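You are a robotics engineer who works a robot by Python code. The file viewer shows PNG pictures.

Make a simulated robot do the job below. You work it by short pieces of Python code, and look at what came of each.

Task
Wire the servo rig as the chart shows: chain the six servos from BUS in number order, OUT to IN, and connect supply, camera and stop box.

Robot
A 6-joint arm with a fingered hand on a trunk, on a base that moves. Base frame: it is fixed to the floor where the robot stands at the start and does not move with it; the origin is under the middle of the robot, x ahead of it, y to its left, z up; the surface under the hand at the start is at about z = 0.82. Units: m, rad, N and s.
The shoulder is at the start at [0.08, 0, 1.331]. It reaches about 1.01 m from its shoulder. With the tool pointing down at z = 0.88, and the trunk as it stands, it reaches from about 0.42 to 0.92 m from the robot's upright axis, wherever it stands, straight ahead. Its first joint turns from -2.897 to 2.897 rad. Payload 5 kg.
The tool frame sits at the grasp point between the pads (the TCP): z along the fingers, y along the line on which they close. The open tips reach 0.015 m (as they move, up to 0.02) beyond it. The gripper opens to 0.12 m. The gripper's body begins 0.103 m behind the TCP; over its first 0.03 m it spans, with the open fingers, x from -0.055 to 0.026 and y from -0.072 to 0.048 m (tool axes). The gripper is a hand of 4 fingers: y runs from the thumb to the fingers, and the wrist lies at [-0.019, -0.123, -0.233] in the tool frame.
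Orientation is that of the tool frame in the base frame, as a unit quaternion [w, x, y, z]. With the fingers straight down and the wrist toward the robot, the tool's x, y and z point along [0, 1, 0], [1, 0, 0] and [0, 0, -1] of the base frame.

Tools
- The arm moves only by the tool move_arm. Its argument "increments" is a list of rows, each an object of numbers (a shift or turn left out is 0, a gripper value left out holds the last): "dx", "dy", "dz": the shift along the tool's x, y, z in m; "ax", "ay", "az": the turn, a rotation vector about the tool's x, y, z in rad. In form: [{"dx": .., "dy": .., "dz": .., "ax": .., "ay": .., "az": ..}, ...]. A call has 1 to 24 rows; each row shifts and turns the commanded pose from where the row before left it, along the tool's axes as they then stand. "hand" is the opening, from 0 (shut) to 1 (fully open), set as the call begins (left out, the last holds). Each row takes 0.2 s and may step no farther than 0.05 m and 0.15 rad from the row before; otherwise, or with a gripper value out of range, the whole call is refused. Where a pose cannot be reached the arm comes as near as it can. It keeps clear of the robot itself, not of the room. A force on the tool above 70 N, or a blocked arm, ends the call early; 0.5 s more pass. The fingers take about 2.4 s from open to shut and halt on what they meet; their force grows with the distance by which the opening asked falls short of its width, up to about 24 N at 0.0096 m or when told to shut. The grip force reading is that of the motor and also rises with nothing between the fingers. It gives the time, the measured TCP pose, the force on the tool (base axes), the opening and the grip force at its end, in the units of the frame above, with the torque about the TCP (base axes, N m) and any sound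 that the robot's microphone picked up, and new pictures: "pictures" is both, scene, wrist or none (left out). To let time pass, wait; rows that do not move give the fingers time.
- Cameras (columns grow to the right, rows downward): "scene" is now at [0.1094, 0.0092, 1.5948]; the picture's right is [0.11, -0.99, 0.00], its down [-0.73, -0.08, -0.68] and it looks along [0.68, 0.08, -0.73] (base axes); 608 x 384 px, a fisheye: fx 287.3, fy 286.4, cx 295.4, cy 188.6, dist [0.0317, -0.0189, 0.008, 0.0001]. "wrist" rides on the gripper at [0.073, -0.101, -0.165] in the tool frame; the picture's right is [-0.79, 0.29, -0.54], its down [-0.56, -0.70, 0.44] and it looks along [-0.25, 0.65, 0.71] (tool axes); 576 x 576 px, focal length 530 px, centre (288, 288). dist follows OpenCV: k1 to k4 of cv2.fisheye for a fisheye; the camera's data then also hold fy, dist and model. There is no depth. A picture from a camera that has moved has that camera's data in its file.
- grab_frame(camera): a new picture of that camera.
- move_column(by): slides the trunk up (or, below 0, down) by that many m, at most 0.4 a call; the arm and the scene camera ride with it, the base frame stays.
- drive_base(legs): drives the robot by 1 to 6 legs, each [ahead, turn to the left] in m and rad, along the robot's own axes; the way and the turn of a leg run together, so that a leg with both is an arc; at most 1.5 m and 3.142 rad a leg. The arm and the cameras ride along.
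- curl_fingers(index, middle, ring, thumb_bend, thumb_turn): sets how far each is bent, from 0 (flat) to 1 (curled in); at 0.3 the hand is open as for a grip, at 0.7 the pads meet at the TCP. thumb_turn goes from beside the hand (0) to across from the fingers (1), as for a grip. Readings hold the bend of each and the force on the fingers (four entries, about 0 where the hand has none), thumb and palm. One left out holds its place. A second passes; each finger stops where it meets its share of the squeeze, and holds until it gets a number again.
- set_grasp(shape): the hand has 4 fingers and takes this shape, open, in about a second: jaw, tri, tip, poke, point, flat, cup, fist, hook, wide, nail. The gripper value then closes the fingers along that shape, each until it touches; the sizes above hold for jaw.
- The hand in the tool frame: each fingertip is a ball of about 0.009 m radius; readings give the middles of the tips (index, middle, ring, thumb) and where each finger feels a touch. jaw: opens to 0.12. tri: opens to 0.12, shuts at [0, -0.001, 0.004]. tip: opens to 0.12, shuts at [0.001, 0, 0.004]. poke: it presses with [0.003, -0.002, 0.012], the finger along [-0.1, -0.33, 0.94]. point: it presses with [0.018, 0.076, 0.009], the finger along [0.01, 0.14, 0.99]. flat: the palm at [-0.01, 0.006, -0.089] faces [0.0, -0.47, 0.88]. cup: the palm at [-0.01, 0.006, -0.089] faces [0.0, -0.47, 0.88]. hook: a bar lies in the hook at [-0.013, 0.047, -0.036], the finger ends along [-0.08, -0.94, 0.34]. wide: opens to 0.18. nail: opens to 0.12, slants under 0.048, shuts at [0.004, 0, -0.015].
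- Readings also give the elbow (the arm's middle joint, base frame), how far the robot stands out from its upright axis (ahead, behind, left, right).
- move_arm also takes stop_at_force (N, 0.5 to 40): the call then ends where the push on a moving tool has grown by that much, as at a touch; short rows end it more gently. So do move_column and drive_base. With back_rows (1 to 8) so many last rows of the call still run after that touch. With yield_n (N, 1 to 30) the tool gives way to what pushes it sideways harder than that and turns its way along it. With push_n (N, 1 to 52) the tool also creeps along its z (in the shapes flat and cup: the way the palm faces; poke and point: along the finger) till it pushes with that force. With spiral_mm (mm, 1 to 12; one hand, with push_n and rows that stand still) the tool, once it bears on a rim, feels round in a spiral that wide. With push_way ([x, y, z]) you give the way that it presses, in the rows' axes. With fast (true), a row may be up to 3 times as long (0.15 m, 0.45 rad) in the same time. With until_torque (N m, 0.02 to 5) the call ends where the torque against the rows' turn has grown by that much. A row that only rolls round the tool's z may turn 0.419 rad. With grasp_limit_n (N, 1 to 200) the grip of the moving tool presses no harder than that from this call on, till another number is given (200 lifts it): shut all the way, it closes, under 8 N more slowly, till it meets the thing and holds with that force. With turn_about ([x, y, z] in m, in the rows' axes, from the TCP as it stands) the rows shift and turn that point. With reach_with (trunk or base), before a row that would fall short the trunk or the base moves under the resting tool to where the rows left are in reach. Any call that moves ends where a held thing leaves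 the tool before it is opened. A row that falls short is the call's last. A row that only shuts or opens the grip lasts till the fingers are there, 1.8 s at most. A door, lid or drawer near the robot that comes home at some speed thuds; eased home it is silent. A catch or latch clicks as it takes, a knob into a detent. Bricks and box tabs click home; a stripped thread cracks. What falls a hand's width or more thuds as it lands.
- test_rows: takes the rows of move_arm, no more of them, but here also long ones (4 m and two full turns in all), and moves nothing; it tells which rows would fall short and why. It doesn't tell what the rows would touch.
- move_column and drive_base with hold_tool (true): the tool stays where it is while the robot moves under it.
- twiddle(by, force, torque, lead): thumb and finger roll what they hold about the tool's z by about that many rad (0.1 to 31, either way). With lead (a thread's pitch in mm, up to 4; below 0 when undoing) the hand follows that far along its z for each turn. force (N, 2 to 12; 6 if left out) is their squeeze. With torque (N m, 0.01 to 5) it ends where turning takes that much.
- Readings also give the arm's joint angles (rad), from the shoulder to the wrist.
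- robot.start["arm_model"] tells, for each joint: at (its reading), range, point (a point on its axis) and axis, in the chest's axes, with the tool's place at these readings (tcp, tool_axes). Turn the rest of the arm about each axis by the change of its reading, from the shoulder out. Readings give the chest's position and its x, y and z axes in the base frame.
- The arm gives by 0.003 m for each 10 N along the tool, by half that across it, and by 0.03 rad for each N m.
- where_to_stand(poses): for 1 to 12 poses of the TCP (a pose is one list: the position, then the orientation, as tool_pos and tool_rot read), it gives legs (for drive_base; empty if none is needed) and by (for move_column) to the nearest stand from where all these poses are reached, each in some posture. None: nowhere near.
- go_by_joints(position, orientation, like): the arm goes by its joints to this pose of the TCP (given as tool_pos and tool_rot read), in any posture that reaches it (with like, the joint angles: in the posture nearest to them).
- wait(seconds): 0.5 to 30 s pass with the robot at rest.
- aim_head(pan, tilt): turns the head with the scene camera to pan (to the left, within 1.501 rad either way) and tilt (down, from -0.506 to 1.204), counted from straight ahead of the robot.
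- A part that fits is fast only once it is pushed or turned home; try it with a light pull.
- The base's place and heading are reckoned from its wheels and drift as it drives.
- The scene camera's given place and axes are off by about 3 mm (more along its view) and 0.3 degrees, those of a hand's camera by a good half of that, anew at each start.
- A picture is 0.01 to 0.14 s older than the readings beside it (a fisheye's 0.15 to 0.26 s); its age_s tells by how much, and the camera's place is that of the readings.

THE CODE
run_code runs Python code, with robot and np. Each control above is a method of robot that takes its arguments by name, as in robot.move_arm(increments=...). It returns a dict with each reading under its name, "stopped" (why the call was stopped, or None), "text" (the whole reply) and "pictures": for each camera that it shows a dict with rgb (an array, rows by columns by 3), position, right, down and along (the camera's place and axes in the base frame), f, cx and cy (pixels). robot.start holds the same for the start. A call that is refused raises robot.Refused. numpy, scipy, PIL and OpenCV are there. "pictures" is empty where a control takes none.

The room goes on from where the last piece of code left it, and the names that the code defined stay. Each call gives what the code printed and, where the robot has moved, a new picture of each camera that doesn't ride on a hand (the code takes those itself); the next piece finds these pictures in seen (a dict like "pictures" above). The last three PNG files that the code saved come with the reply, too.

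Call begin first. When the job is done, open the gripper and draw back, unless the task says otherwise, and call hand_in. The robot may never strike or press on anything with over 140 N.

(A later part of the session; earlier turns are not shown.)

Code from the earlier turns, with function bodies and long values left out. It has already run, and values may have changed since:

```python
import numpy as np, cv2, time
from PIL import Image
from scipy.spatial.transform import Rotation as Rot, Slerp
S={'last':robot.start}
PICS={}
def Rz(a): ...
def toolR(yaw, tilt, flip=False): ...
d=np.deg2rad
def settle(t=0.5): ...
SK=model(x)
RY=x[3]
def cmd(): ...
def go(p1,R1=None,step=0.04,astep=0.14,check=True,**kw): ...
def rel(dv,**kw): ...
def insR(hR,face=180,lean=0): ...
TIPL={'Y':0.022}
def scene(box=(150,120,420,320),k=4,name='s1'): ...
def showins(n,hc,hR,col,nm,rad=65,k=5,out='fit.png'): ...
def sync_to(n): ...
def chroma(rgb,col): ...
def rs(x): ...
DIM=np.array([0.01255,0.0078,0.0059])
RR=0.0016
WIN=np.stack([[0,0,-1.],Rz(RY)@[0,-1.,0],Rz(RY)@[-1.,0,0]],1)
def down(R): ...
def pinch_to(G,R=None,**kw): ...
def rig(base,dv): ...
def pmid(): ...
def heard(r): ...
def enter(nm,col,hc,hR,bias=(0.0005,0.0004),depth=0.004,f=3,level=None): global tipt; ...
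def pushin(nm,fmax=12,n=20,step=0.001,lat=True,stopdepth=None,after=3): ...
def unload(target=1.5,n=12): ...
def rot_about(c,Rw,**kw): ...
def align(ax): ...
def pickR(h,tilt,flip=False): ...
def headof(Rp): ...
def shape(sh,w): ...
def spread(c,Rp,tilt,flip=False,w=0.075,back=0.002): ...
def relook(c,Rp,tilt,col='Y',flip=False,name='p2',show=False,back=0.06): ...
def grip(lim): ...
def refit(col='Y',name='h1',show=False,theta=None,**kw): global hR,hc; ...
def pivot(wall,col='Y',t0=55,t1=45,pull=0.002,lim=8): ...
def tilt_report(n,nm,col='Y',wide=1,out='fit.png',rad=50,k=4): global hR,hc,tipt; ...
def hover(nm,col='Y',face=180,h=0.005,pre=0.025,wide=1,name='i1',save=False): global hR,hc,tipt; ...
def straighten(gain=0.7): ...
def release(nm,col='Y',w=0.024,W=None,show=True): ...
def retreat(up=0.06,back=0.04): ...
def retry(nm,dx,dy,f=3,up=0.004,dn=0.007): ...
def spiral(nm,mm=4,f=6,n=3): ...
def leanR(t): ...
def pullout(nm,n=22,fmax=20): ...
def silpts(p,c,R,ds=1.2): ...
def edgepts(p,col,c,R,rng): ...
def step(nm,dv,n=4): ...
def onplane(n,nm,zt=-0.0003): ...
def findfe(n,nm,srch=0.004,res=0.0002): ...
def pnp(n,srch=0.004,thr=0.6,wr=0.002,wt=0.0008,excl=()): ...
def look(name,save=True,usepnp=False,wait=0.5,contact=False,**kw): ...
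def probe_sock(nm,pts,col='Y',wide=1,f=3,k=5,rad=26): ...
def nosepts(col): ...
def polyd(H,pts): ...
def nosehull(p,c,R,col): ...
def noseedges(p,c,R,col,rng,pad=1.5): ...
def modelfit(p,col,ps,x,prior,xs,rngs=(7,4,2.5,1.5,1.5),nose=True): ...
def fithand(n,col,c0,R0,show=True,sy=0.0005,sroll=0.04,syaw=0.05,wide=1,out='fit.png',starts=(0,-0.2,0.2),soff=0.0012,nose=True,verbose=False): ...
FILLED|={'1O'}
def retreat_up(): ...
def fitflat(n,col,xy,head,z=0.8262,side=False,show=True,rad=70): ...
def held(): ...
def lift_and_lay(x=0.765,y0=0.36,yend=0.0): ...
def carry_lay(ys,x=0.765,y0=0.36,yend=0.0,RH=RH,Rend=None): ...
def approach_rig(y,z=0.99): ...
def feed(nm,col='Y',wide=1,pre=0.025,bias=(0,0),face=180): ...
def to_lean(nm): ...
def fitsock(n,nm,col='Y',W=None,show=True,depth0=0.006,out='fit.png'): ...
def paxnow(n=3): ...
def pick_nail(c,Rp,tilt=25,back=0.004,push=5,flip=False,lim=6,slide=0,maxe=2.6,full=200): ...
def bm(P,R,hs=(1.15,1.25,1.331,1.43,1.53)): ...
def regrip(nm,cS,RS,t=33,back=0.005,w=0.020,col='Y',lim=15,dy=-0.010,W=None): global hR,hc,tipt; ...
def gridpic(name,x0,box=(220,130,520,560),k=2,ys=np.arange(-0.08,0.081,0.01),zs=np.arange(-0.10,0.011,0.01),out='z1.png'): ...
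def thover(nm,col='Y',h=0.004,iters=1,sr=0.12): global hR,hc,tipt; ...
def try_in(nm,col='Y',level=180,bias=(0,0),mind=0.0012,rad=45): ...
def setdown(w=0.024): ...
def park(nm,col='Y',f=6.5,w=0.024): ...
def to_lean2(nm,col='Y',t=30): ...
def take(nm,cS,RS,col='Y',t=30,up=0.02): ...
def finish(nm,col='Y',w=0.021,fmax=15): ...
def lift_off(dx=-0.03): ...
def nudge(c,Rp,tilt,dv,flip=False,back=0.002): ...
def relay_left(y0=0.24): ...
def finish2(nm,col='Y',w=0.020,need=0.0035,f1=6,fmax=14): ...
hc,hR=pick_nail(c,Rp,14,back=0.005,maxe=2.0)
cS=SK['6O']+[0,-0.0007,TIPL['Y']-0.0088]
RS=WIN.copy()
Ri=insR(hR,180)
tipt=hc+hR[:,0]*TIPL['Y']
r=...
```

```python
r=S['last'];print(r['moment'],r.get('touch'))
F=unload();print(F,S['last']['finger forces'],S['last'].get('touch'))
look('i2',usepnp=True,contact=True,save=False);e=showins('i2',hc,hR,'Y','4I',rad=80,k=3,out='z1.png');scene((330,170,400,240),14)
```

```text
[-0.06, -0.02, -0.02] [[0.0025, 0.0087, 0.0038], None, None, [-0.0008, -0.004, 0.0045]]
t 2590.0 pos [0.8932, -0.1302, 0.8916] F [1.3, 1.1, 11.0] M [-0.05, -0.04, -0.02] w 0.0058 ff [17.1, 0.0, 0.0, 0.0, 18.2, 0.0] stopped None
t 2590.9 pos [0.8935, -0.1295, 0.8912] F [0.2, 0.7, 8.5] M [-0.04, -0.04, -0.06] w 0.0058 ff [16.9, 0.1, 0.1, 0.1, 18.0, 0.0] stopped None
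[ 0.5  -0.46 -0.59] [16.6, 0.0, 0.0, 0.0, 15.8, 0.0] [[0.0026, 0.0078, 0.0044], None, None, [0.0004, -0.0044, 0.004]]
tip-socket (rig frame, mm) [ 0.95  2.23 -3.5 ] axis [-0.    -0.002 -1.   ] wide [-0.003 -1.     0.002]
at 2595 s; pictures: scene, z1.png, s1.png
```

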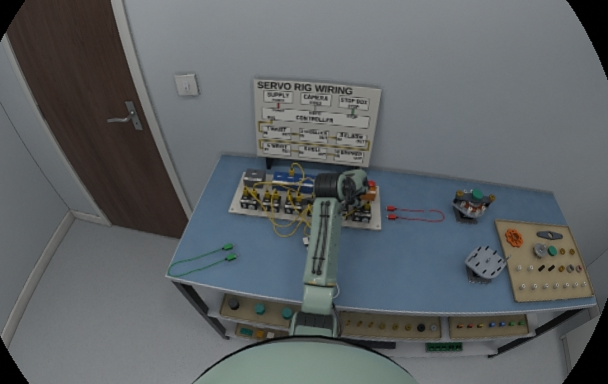

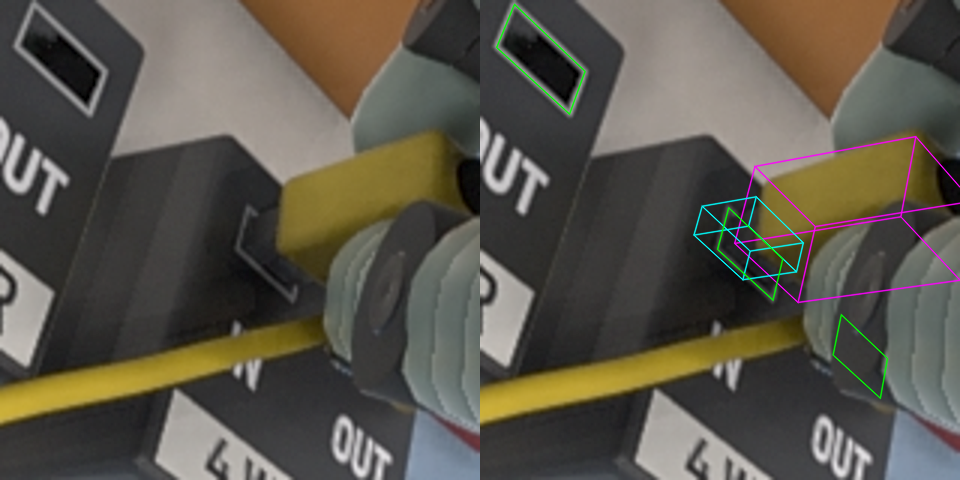

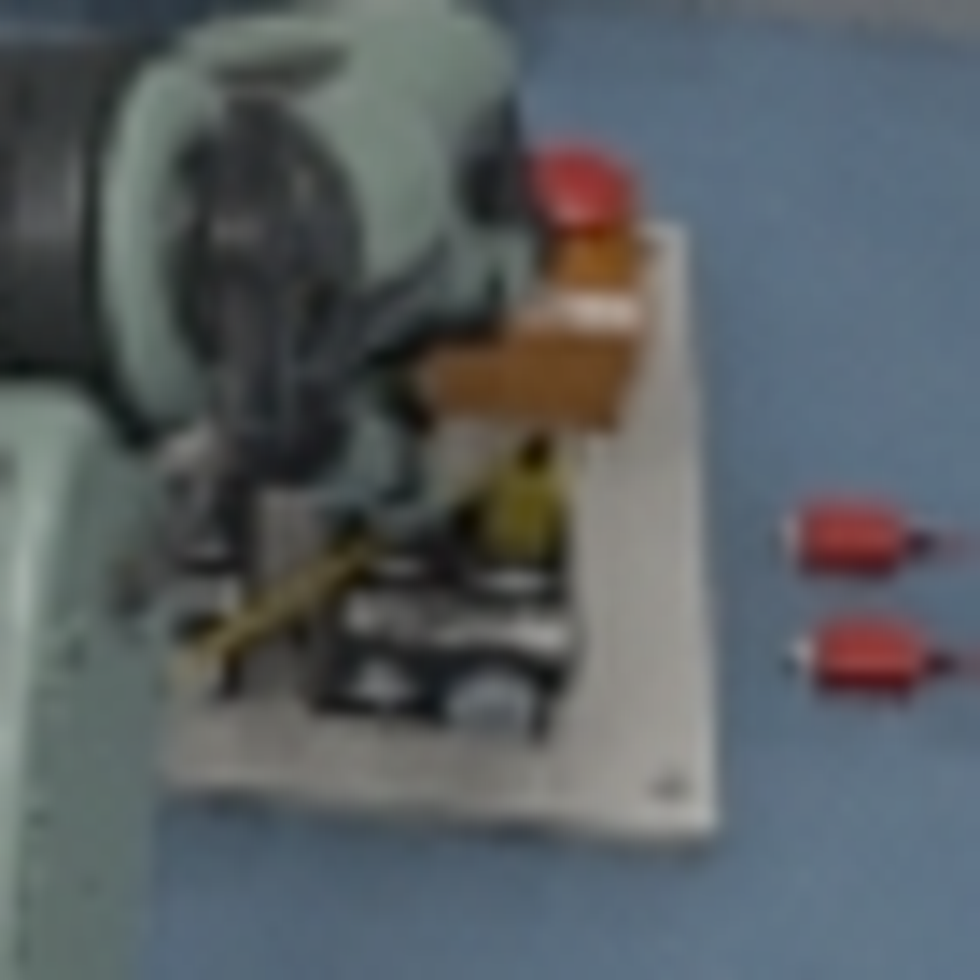

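```python
sync_to('i2');rel([0,0,0.010],step=0.002);S['pax']=paxnow();print(S['pax'])
look('h1',usepnp=True,save=False);sync_to('h1')
hc,hR=fithand('h1','Y',hc,hR,wide=2,sroll=0.12,syaw=0.12,starts=(0,-0.25,0.25,-0.45,0.45),soff=0.002,verbose=True);S['pc']=pmid()
Ri=insR(hR,180);print('rot change deg',np.rad2deg(Rot.from_matrix(Ri@cmd()[1].T).as_rotvec()).round(1))
```

```text
[0.198  0.9703 0.1386]
[(np.float64(-24.5), 86, 22.6), (np.float64(-24.4), 85, 22.7), (np.float64(-24.4), 87, 22.6), (np.float64(-24.4), 87, 22.5), (np.float64(-24.4), 86, 22.5), (np.float64(-24.3), 85, 22.7), (np.float64(-24.3), 87, 22.6), (np.float64(-24.3), 86, 22.6), (np.float64(-24.3), 87, 22.5), (np.float64(-24.3), 86, 22.7), (np.float64(-24.3), 84, 22.7), (np.float64(-24.2), 85, 22.7), (np.float64(-23.1), 85, 24.9), (np.float64(-11.9), 61, 44.0), (np.float64(-10.8), 52, 38.6)]
hand fit inl 86 / 107 theta 22.6 roll,yaw 0.006 -0.011 pinch in plug [-3.3  0.5  0. ]
rot change deg [ 3.1 -6.2 -2.7]
at 2598 s; pictures: scene, fit.png
```

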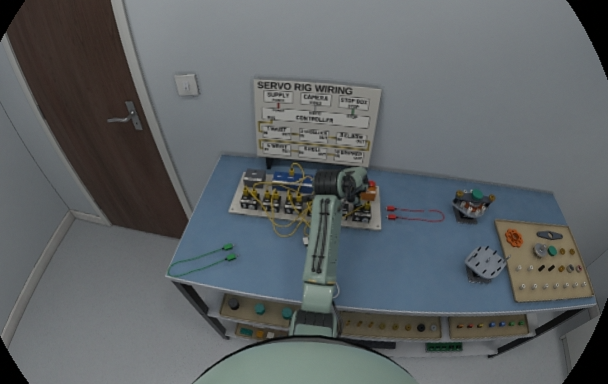

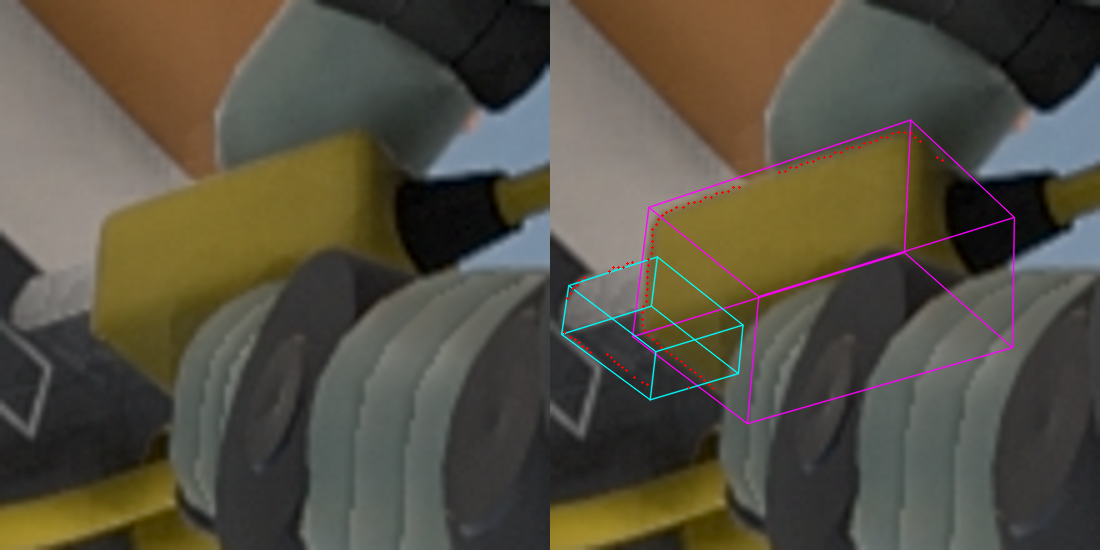

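```python
thover('4I',iters=2,h=0.005);print(S['last']['mean force'])
try_in('4I',bias=(-0.0002,0.0003))
```

```text
hand fit inl 90 / 103 theta 22.9 roll,yaw 0.016 -0.011 pinch in plug [-3.3  0.5  0.1]
tip-socket (rig frame, mm) [-0.03 -0.02  5.33] axis [ 0.003  0.002 -1.   ] wide [ 0.009 -1.    -0.002]
hand fit inl 89 / 99 theta 22.5 roll,yaw -0.01 -0.009 pinch in plug [-3.8  0.3  0.1]
tip-socket (rig frame, mm) [ 0.11 -0.23  5.36] axis [ 0.004 -0.006 -1.   ] wide [-0.019 -1.     0.006]
[0.46, 0.23, 0.04]
t 2604.5 pos [0.8883, -0.1313, 0.8928] F [0.4, -0.4, 1.3] M [-0.01, 0.0, -0.03] w 0.0056 ff [16.5, 0.1, 0.0, 0.0, 16.1, 0.1] stopped stopped in row 14: the force on the tool changed by as much as was asked; the commanded pose now lies on the row's line, as far along as the tool got
tip [-1.5  0.3 -2.8] F [0.4, -0.4, 1.3] None ff [16.5, 0.1, 0.0, 0.0, 16.1, 0.1] w 0.0056 stop True
tip-socket (rig frame, mm) [ 0.15  0.35 -1.83] axis [-0.005  0.001 -1.   ] wide [-0.009 -1.    -0.001]
[0.2, -0.17, 1.06]
at 2605 s; pictures: scene, z1.png
```

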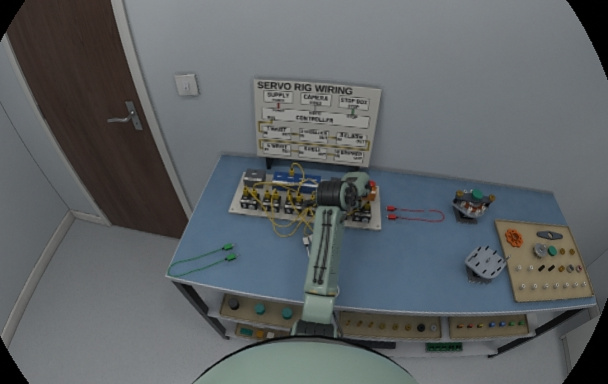

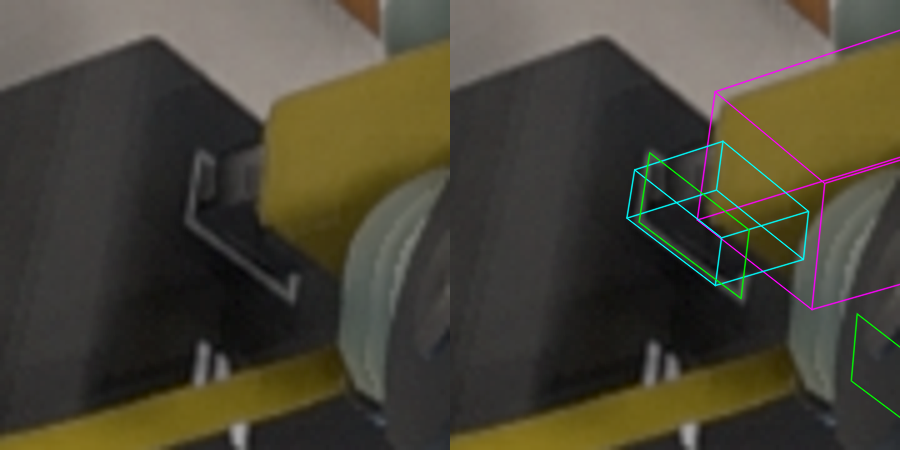

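```python
for k in range(7):
    r=step('4I',[0,0,-0.001]);print('    M',r['moment'],r['finger forces'])
    if r['mean force'][2]>7: break
look('i2',usepnp=True,contact=True,save=False);e=showins('i2',hc,hR,'Y','4I',rad=60,k=4,out='z1.png')
```

```text
[-1.5  0.4 -2.9] [0.42, -0.23, 2.66] []
    M [-0.02, -0.02, 0.0] [16.6, 0.1, 0.1, 0.0, 16.4, 0.0]
[-1.3  0.5 -3.3] [-0.13, -0.18, 3.5] []
    M [-0.01, -0.04, -0.01] [16.7, 0.0, 0.0, 0.1, 16.4, 0.1]
[ 1.   1.8 -2.9] [0.11, -0.27, 4.82] []
    M [-0.04, -0.03, 0.01] [16.4, 0.1, 0.1, 0.1, 16.4, 0.0]
[ 0.7  1.8 -3.2] [0.65, 0.07, 5.8] []
    M [-0.03, -0.06, -0.02] [16.8, 0.0, 0.0, 0.0, 16.3, 0.0]
[ 0.9  2.1 -3.4] [0.58, -0.25, 7.14] []
    M [-0.06, -0.06, -0.05] [16.7, 0.0, 0.0, 0.0, 16.5, 0.0]
pnp 7 0.14 [ 0.5  0.3 -0.7 -0.1 -2.1  0.3]
tip-socket (rig frame, mm) [ 0.21  0.88 -3.21] axis [-0.001 -0.    -1.   ] wide [-0.01 -1.    0.  ]
at 2611 s; pictures: scene, z1.png
```

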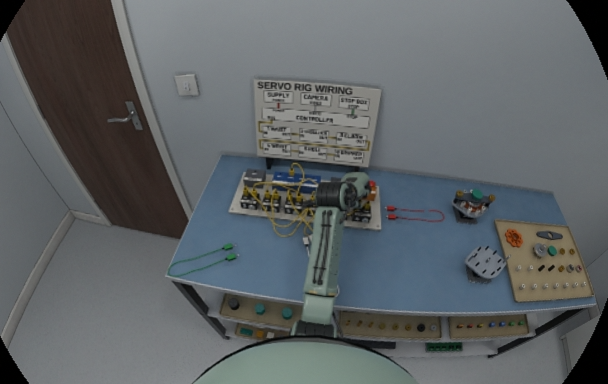

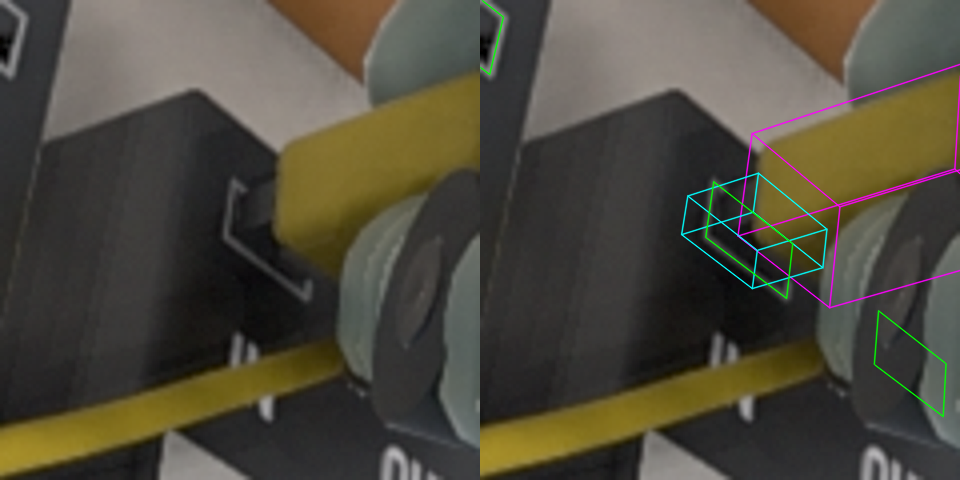

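```python
hcs,hRs=hc.copy(),hR.copy()
hc,hR=fithand('i2','Y',hc,hR,show=False,wide=2,sroll=0.12,syaw=0.12);tipt=hc+hR[:,0]*TIPL['Y'];showins('i2',hc,hR,'Y','4I',rad=60,k=4,out='z1.png')
P,R=PICS['i2']['tool'];print('pinch rel socket',np.round(Rz(RY).T@(P+R@pmid()-SK['4I'])*1e3,1))
c,Rp,dep=fitsock('i2','4I',depth0=0.003)
```

```text
hand fit inl 107 / 123 theta 20.7 roll,yaw -0.024 -0.035 pinch in plug [-3.1 -0.   0.1]
tip-socket (rig frame, mm) [-0.17 -0.51 -2.62] axis [-0.029 -0.027 -0.999] wide [-0.024 -0.999  0.029]
pinch rel socket [ 0.5  0.3 22.1]
in socket 4I depth mm 2.6 axis [-0.032 -0.012 -0.999] inl 78 85
at 2611 s; pictures: z1.png, fit.png
```

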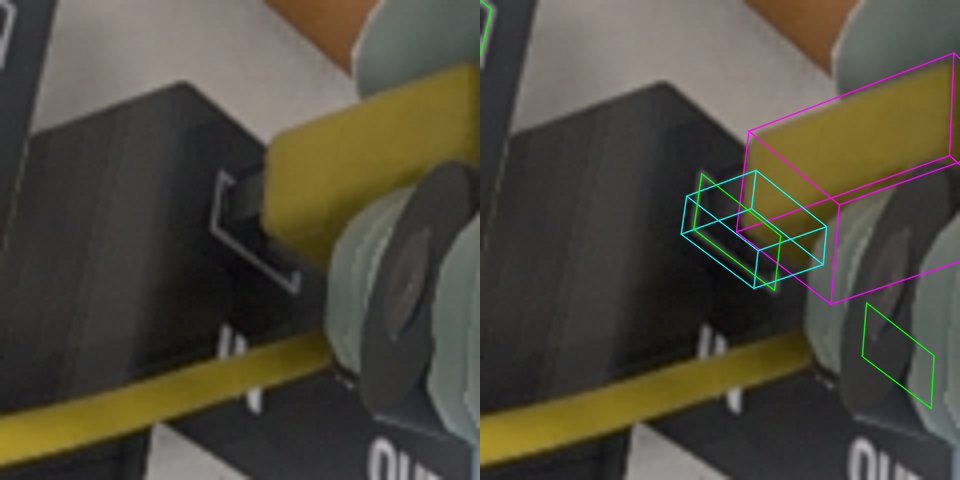

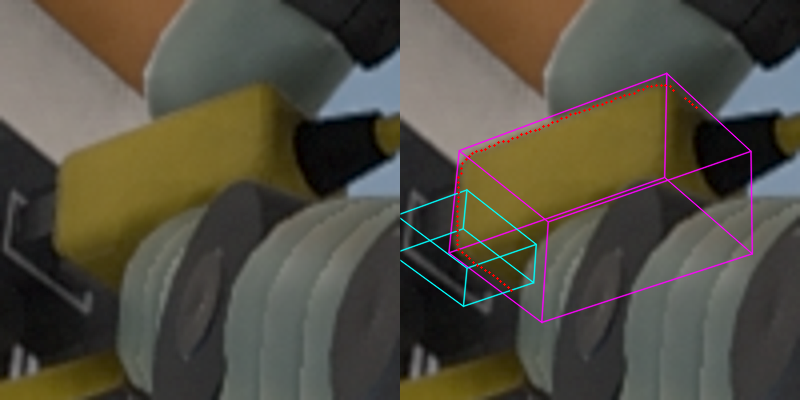

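```python
step('4I',[-0.0007,-0.0006,0])
snap=False
for k in range(10):
    r=step('4I',[0,0,-0.001]);print('    M',r['moment'],r['finger forces'])
    snap=snap or bool(heard(r))
    if r['mean force'][2]>11: break
look('i2',usepnp=True,contact=True,save=False);c,Rp,dep=fitsock('i2','4I',depth0=0.003);print(snap)
```

```text
[-0.7  0.1 -3.5] [1.68, -0.46, 6.17] []
[-1.1 -1.5 -4. ] [2.0, 0.37, 7.66] []
    M [-0.02, -0.1, 0.01] [17.6, 0.0, 0.0, 0.0, 15.8, 0.0]
[-1.1 -1.5 -4. ] [2.22, -0.12, 7.37] []
    M [-0.03, -0.05, -0.03] [17.6, 0.0, 0.0, 0.1, 15.7, 0.0]
[-0.7 -1.2 -4.3] [1.07, -0.07, 8.07] []
    M [0.0, -0.04, -0.04] [17.2, 0.1, 0.1, 0.1, 16.4, 0.0]
[-0.2 -0.5 -4.3] [1.5, 0.12, 9.66] []
    M [-0.03, -0.1, -0.01] [17.5, 0.1, 0.0, 0.1, 16.2, 0.0]
[-0.5 -0.7 -4.8] [0.53, 0.18, 11.31] []
    M [-0.01, -0.06, -0.01] [17.2, 0.1, 0.0, 0.0, 17.1, 0.0]
in socket 4I depth mm 4.7 axis [-0.031  0.019 -0.999] inl 81 88
False
at 2618 s; pictures: scene, fit.png
```

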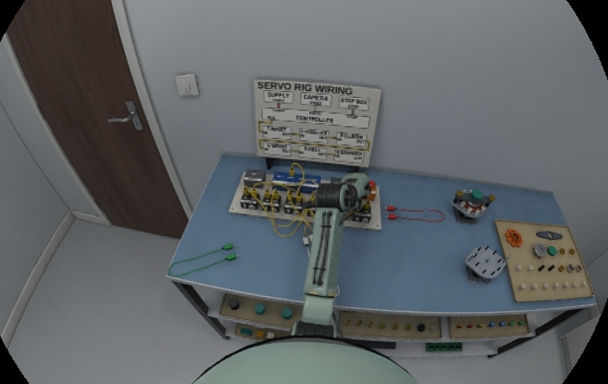

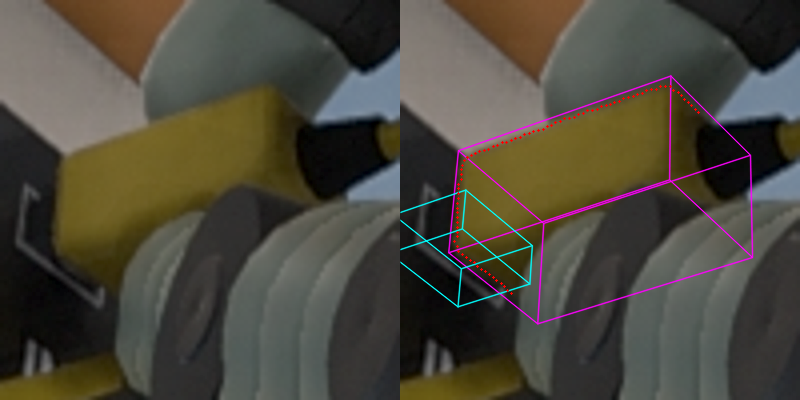

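```python
import inspect
print(S.keys())
r=robot.wait(seconds=0.5)
print(r['text'])
w=robot.grab_frame(camera='wrist')
from PIL import Image
Image.fromarray(w['pictures']['wrist']['rgb']).resize((1152,1152),Image.BICUBIC).save('w_now.png')
```

```text
dict_keys(['last', 'cmd', 'n', 'mute', 'pc', 'pax', 'off', 'mute2'])
time: 2618.6
tool_pos: [0.8896, -0.131, 0.8902]
tool_rot: [0.207, 0.761, 0.61, -0.08]
contact_force: [0.2, 0.5, 11.5]
mean force: [0.55, -0.1, 10.88]
moment: [0.0, -0.01, -0.01]
gripper_width: 0.0057
gripper_force: 16.0
shape: tip
bend: [0.66, 1.0, 1.0, 0.68, 1.0]
finger forces: [17.2, 0.1, 0.1, 0.0, 17.0, 0.0]
fingertips: [[0.004, 0.0128, 0.0064], [-0.0108, -0.0034, -0.0684], [-0.0346, -0.0043, -0.0783], [-0.0019, -0.0098, 0.0037]]
touch: [[0.0035, 0.0081, 0.0053], -, -, [-0.0012, -0.0039, 0.0043]]
joint angles: [0.058, 0.33, 0.0, 1.717, -0.431, -1.204, -0.005]
elbow: [0.418, -0.0134, 0.9582]
trunk travel left (down, up): [-0.61, 0.23]
robot x, y, heading: [0.1746, 0.0013, -0.008]
stands out: [0.762, 0.296, 0.338, 0.338]
chest position: [0.1697, 0.0003, 1.3315]
chest axes: [[1.0, -0.0051, 0.0011], [0.0051, 1.0, -0.0002], [-0.0011, 0.0002, 1.0]]
head pan, tilt: [0.115, 0.82]
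at 2619 s; pictures: scene, w_now.png
```

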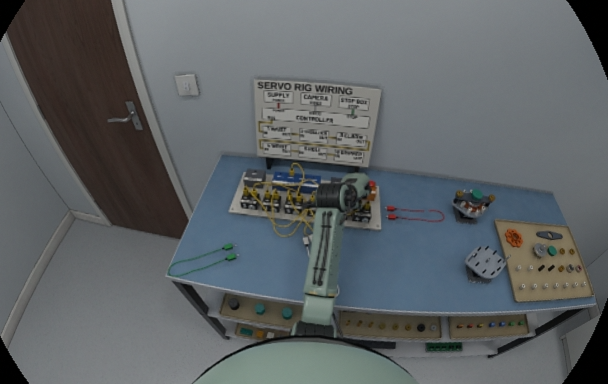

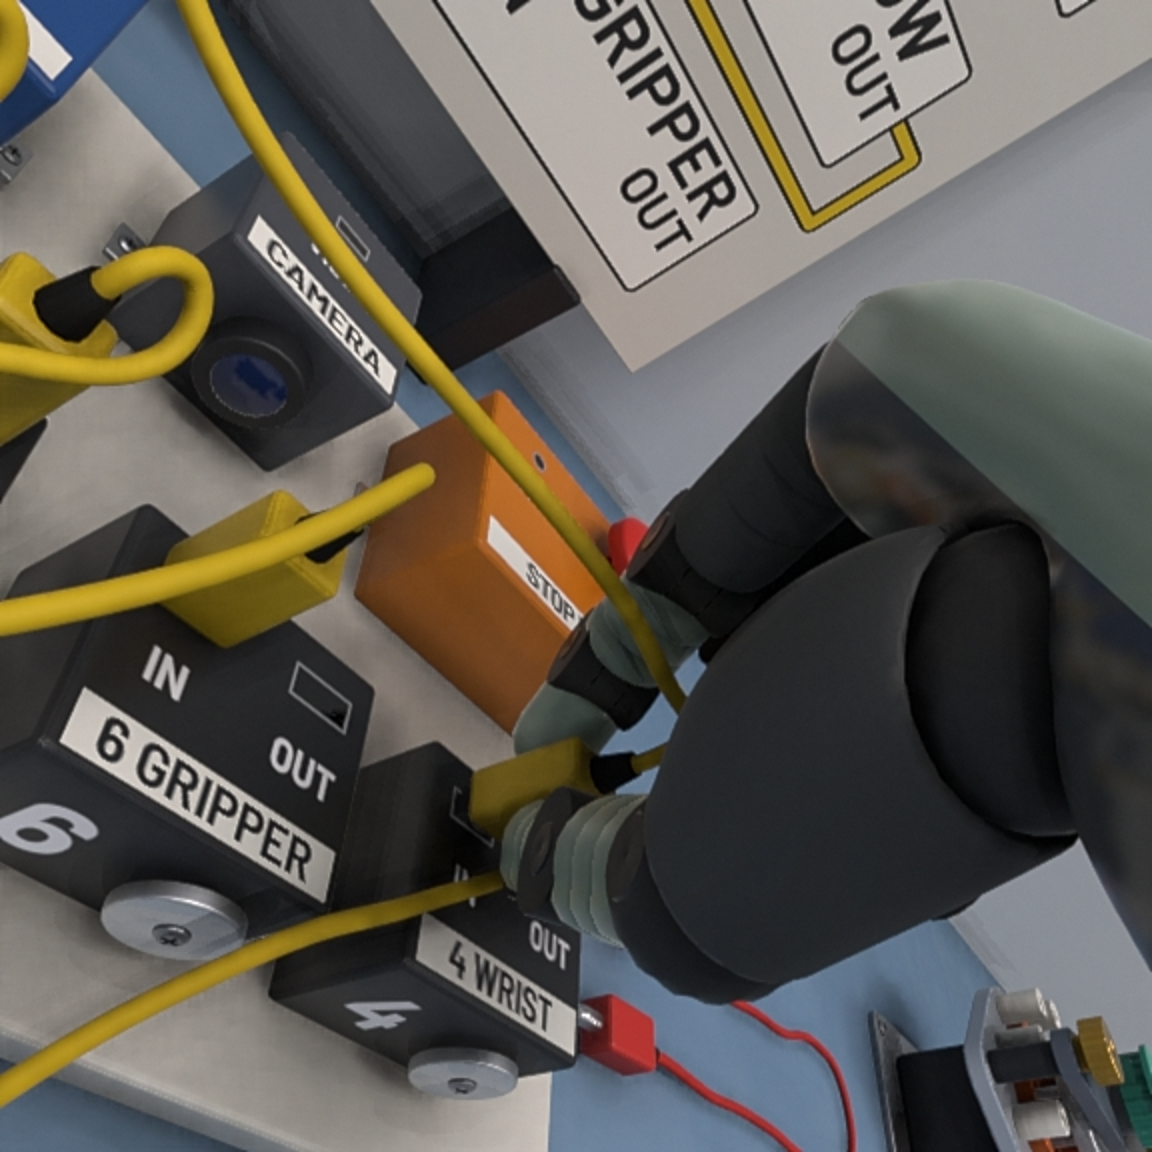

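```python
ok=pushin('4I',fmax=13.5,n=8,after=3)
look('p1',usepnp=True,save=False,contact=True)
c,R,dep=fitsock('p1','4I','Y',depth0=0.006)
```

```text
-4.8:(0.8 0.1 10.4) | -7.9:(0.9 0.7 10.2) | -8.4:(0.4 0.4 9.3)heard: snap | -8.9:(-0.6 0.7 10.1) | -10.4:(-0.6 -0.1 11.8) | -10.6:(-1.0 -0.2 12.6)
ff [16.4, 0.0, 0.0, 0.0, 17.9, 0.1] stopped None snap True
in socket 4I depth mm 8.6 axis [-0.025 -0.013 -1.   ] inl 76 80
at 2625 s; pictures: scene, fit.png
```

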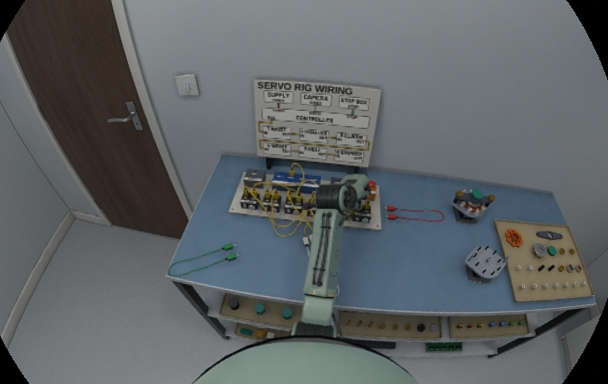

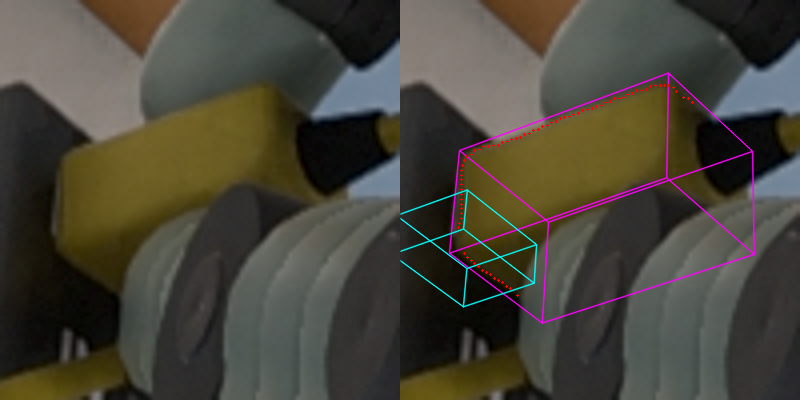

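```python
FILLED.add('4I')
release('4I',w=0.02)
ok=lift_off()
print(ok)
look('p2',usepnp=True)
Image.fromarray(PICS['p2']['rgb']).resize((1152,1152),Image.BICUBIC).save('p2.png')
```

```text
t 2625.4 pos [0.8892, -0.1301, 0.8846] F [0.8, 1.1, 9.2] M [-0.04, -0.06, 0.0] w 0.0057 ff [17.1, 0.0, 0.1, 0.0, 16.7, 0.1] stopped None
t 2626.4 pos [0.8892, -0.1304, 0.8851] F [-0.4, 0.5, 4.9] M [-0.03, -0.03, -0.02] w 0.0057 ff [16.8, 0.0, 0.0, 0.0, 16.8, 0.1] stopped None
in socket 4I depth mm 8.6 axis [ 0.016  0.    -1.   ] inl 78 91
True
at 2638 s; pictures: scene, fit.png, p2.png
```

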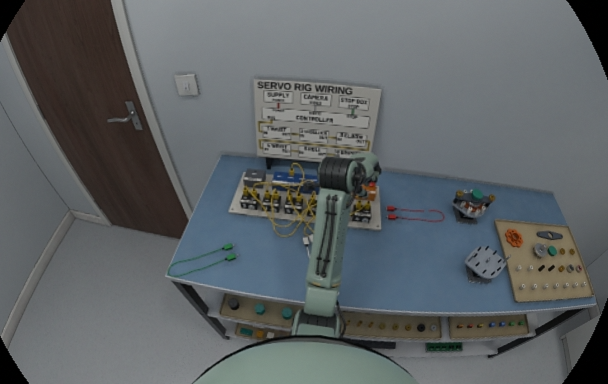

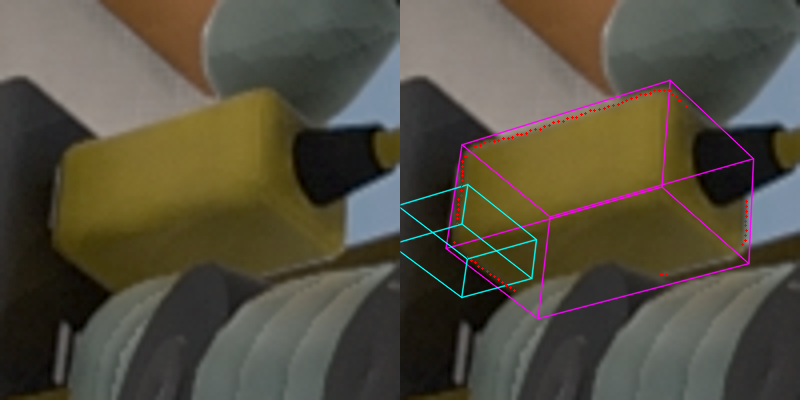

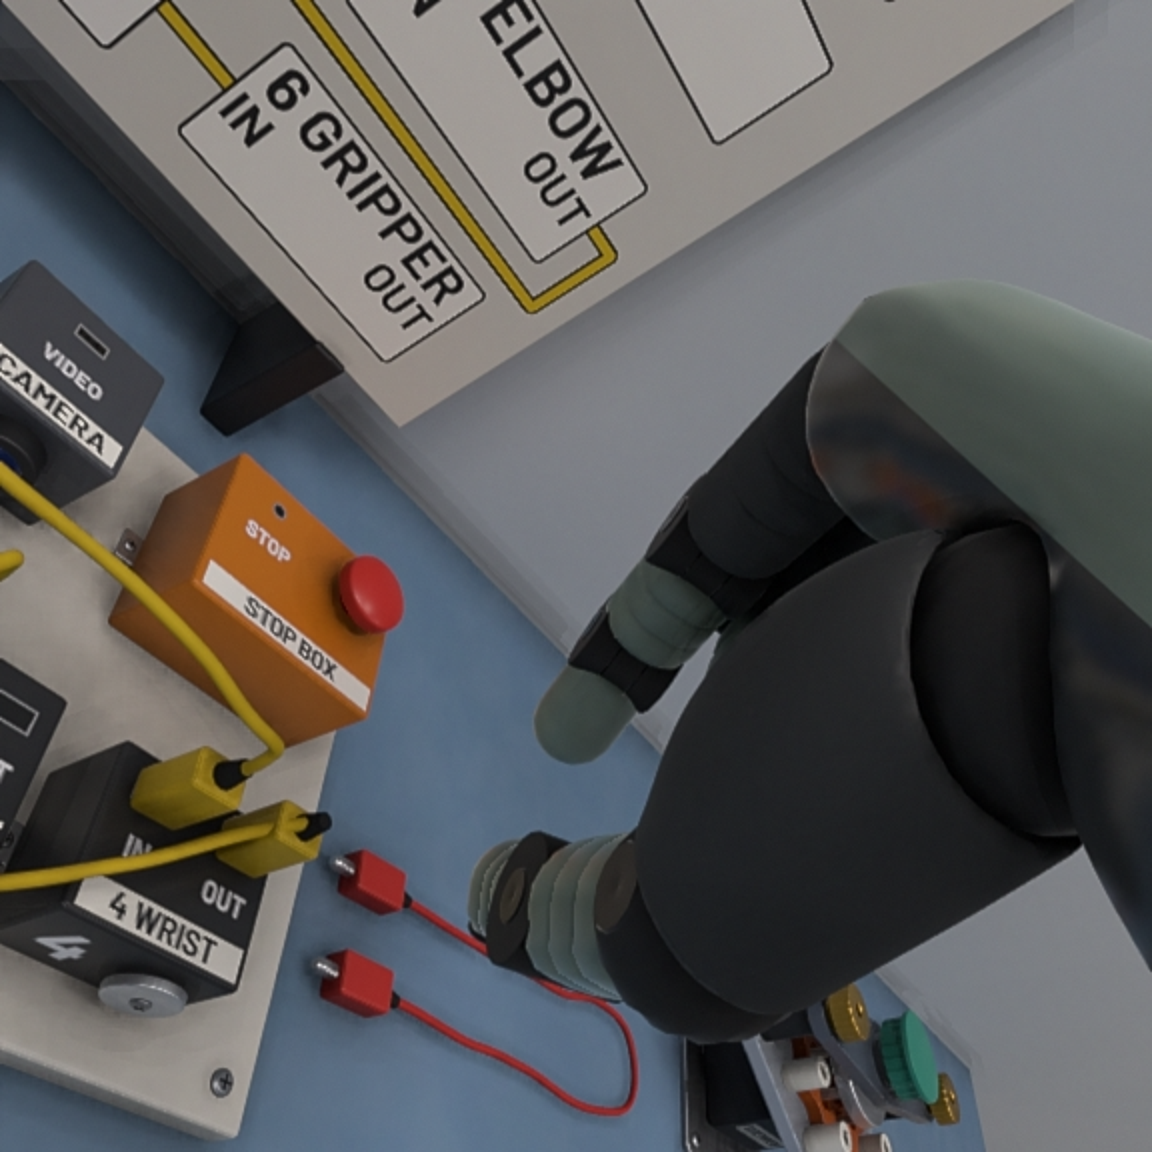

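```python
fitsock('p2','4O','Y',depth0=0.008,out='f1.png')
fitsock('p2','4I','Y',depth0=0.008,out='f2.png')
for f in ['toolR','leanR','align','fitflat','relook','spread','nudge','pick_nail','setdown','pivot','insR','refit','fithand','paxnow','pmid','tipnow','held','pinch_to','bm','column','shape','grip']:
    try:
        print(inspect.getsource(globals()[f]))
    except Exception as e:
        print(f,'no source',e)
```

```text
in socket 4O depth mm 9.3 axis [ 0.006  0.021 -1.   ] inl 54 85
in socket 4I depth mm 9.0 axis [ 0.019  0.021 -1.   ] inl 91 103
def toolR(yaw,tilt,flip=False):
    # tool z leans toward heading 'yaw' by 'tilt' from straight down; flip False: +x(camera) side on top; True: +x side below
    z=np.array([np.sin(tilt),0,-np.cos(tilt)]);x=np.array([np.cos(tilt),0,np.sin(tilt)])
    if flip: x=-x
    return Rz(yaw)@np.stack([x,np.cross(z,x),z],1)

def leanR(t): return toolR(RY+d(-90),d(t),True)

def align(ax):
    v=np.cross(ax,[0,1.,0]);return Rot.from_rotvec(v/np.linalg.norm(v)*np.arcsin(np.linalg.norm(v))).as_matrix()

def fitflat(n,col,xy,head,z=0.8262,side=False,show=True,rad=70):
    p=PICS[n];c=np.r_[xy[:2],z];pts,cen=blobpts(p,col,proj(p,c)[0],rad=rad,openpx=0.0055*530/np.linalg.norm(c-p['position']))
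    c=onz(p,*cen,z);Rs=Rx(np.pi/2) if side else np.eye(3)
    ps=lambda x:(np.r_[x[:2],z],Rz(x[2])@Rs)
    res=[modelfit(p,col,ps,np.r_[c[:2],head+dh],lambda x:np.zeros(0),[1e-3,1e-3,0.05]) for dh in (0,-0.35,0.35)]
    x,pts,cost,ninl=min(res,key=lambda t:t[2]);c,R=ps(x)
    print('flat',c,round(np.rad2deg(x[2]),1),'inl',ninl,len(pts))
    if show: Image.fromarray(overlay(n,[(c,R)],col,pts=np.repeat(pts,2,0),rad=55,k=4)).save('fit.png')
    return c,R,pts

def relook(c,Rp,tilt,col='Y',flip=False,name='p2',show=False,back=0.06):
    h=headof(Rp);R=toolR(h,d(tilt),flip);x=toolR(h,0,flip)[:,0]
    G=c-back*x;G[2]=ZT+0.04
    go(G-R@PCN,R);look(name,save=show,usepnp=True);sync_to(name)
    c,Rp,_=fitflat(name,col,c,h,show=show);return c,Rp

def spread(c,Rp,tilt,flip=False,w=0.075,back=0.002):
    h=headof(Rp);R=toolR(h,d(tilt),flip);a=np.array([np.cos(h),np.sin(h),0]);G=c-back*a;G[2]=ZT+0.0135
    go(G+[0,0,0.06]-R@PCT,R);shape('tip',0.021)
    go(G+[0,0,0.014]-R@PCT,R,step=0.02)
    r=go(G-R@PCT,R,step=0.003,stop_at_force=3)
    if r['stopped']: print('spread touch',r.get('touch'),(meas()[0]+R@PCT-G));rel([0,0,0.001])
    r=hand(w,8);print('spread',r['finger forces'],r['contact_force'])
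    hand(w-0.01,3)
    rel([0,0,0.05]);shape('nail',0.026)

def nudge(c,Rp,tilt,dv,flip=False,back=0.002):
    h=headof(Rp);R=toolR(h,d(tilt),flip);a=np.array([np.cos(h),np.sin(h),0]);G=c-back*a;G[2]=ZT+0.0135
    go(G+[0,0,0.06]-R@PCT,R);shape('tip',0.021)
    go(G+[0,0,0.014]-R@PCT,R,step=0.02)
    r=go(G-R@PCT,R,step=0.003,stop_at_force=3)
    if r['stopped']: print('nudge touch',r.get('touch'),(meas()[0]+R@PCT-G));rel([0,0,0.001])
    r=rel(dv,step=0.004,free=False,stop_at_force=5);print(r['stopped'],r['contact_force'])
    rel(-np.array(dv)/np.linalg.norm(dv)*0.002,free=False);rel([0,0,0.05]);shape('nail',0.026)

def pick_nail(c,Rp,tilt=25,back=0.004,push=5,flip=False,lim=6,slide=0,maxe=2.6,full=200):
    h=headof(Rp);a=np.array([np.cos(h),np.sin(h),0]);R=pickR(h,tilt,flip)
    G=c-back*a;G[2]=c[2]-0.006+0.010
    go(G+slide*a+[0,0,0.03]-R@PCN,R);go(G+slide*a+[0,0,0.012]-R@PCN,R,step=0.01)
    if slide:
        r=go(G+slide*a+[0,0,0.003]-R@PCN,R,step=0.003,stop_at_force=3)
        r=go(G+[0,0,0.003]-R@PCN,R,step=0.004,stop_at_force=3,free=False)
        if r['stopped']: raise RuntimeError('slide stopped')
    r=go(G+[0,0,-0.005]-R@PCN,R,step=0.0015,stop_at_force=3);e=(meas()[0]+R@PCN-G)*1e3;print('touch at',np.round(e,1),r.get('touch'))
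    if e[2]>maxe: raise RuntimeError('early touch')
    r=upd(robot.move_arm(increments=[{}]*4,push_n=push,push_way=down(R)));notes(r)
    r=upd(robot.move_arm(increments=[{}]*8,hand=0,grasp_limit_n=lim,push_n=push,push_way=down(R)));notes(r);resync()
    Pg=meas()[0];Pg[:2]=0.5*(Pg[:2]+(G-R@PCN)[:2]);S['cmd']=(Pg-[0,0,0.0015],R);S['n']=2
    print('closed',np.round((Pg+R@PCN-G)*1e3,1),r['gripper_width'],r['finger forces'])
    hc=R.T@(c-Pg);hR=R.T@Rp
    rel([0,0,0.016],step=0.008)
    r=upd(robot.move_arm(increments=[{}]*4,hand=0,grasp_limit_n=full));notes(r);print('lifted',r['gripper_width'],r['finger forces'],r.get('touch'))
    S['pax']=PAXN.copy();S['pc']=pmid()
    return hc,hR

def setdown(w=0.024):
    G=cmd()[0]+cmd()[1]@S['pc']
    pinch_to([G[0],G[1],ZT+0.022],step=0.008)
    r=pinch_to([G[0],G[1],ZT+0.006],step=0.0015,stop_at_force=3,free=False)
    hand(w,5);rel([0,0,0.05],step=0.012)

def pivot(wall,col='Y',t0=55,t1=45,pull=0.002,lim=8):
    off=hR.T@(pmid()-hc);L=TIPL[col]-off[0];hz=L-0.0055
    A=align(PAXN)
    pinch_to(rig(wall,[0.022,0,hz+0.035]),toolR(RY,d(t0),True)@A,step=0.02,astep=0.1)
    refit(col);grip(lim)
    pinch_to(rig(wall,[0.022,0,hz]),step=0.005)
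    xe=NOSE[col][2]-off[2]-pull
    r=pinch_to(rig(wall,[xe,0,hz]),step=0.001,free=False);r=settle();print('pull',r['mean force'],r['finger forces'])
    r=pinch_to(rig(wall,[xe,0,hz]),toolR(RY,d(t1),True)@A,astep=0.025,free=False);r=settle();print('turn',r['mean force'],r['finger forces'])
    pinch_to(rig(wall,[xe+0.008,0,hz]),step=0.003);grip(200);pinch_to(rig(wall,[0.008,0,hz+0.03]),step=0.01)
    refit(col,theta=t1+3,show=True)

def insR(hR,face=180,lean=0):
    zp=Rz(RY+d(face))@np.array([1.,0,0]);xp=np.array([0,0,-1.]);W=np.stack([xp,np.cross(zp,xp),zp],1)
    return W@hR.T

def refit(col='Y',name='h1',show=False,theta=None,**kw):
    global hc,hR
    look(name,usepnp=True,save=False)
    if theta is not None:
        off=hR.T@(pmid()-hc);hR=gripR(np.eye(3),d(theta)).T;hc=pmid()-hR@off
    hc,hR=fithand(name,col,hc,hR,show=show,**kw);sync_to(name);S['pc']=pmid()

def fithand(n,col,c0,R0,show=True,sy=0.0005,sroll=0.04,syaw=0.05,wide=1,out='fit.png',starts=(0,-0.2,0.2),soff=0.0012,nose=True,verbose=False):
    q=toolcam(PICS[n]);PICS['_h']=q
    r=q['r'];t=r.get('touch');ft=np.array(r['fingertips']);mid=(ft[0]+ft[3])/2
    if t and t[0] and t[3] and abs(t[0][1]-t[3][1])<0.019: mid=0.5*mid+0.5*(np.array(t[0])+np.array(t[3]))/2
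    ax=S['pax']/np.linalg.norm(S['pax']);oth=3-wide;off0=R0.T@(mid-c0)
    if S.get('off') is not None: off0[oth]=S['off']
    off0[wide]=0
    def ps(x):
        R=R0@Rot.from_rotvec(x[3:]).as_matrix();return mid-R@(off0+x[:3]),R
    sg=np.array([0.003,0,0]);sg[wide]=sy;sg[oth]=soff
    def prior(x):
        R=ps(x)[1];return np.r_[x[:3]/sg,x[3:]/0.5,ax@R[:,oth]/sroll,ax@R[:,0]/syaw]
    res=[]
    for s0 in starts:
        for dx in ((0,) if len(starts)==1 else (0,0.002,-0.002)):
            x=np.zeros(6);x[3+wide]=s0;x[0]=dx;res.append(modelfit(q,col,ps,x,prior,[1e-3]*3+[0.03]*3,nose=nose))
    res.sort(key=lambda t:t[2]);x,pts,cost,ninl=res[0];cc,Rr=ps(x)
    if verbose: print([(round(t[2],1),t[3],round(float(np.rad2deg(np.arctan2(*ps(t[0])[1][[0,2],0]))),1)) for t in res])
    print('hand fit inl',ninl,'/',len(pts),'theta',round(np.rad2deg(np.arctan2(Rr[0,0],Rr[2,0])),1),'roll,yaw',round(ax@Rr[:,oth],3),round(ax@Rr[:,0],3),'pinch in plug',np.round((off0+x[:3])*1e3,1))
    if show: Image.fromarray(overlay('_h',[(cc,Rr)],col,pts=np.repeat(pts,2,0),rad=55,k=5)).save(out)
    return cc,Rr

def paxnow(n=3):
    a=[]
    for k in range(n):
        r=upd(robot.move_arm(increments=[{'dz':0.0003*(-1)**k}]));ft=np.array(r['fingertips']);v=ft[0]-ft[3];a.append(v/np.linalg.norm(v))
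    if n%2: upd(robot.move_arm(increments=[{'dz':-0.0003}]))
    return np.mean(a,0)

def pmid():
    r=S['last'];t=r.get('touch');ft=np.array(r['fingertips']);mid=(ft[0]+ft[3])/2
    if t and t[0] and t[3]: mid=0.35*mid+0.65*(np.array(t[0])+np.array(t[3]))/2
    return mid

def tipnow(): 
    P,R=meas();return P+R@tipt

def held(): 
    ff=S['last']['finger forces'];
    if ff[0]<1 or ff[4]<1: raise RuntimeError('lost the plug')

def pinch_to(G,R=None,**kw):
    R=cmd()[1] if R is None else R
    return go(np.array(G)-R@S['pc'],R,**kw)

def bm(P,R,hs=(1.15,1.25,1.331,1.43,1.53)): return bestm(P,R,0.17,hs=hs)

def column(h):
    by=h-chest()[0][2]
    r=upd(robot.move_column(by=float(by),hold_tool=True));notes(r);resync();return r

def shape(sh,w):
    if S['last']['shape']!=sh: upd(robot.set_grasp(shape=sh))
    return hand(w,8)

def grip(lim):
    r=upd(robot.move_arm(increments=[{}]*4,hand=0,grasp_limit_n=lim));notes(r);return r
at 2638 s; pictures: f1.png, f2.png
```

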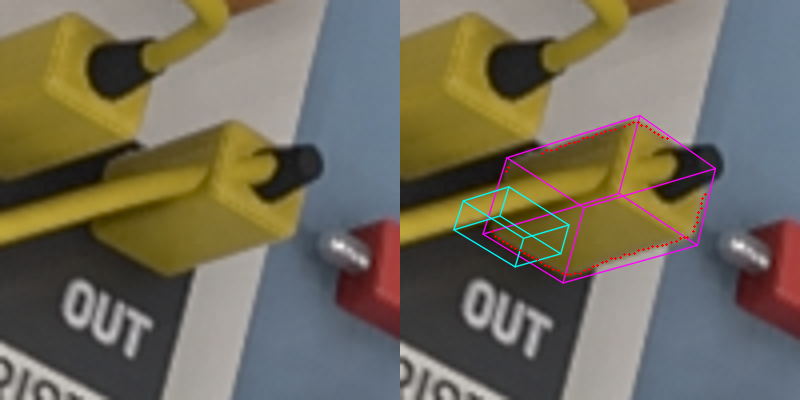

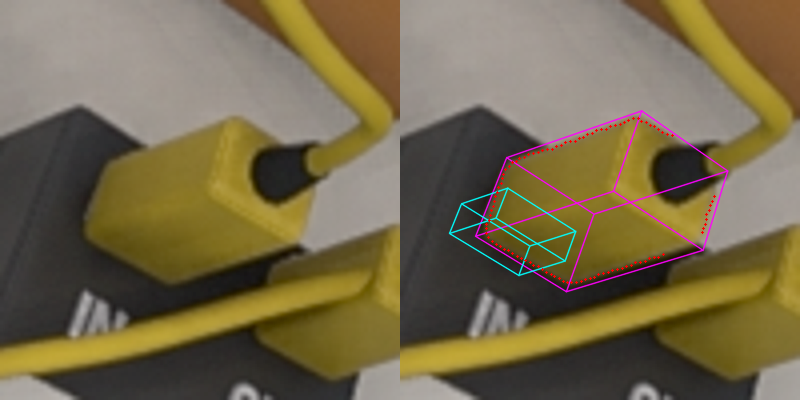

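```python
print(DIM,RR,cmd()[0])
rel([-0.03,0,0.04],step=0.012)
go([0.84,-0.27,1.02],toolR(d(90),d(15)),step=0.02,astep=0.08)
shape('nail',0.026)
go([0.88,-0.31,0.95],toolR(d(90),d(20)),step=0.02,astep=0.08)
look('a1',usepnp=True)
Image.fromarray(PICS['a1']['rgb']).resize((1152,1152),Image.BICUBIC).save('a1.png')
```

```text
[0.0126 0.0078 0.0059] 0.0016 [ 0.8576 -0.133   0.9973]
pnp 2 0.09 [-0.9  0.8  0.9 -0.7 -0.2 -0.7]
at 2649 s; pictures: scene, a1.png
```

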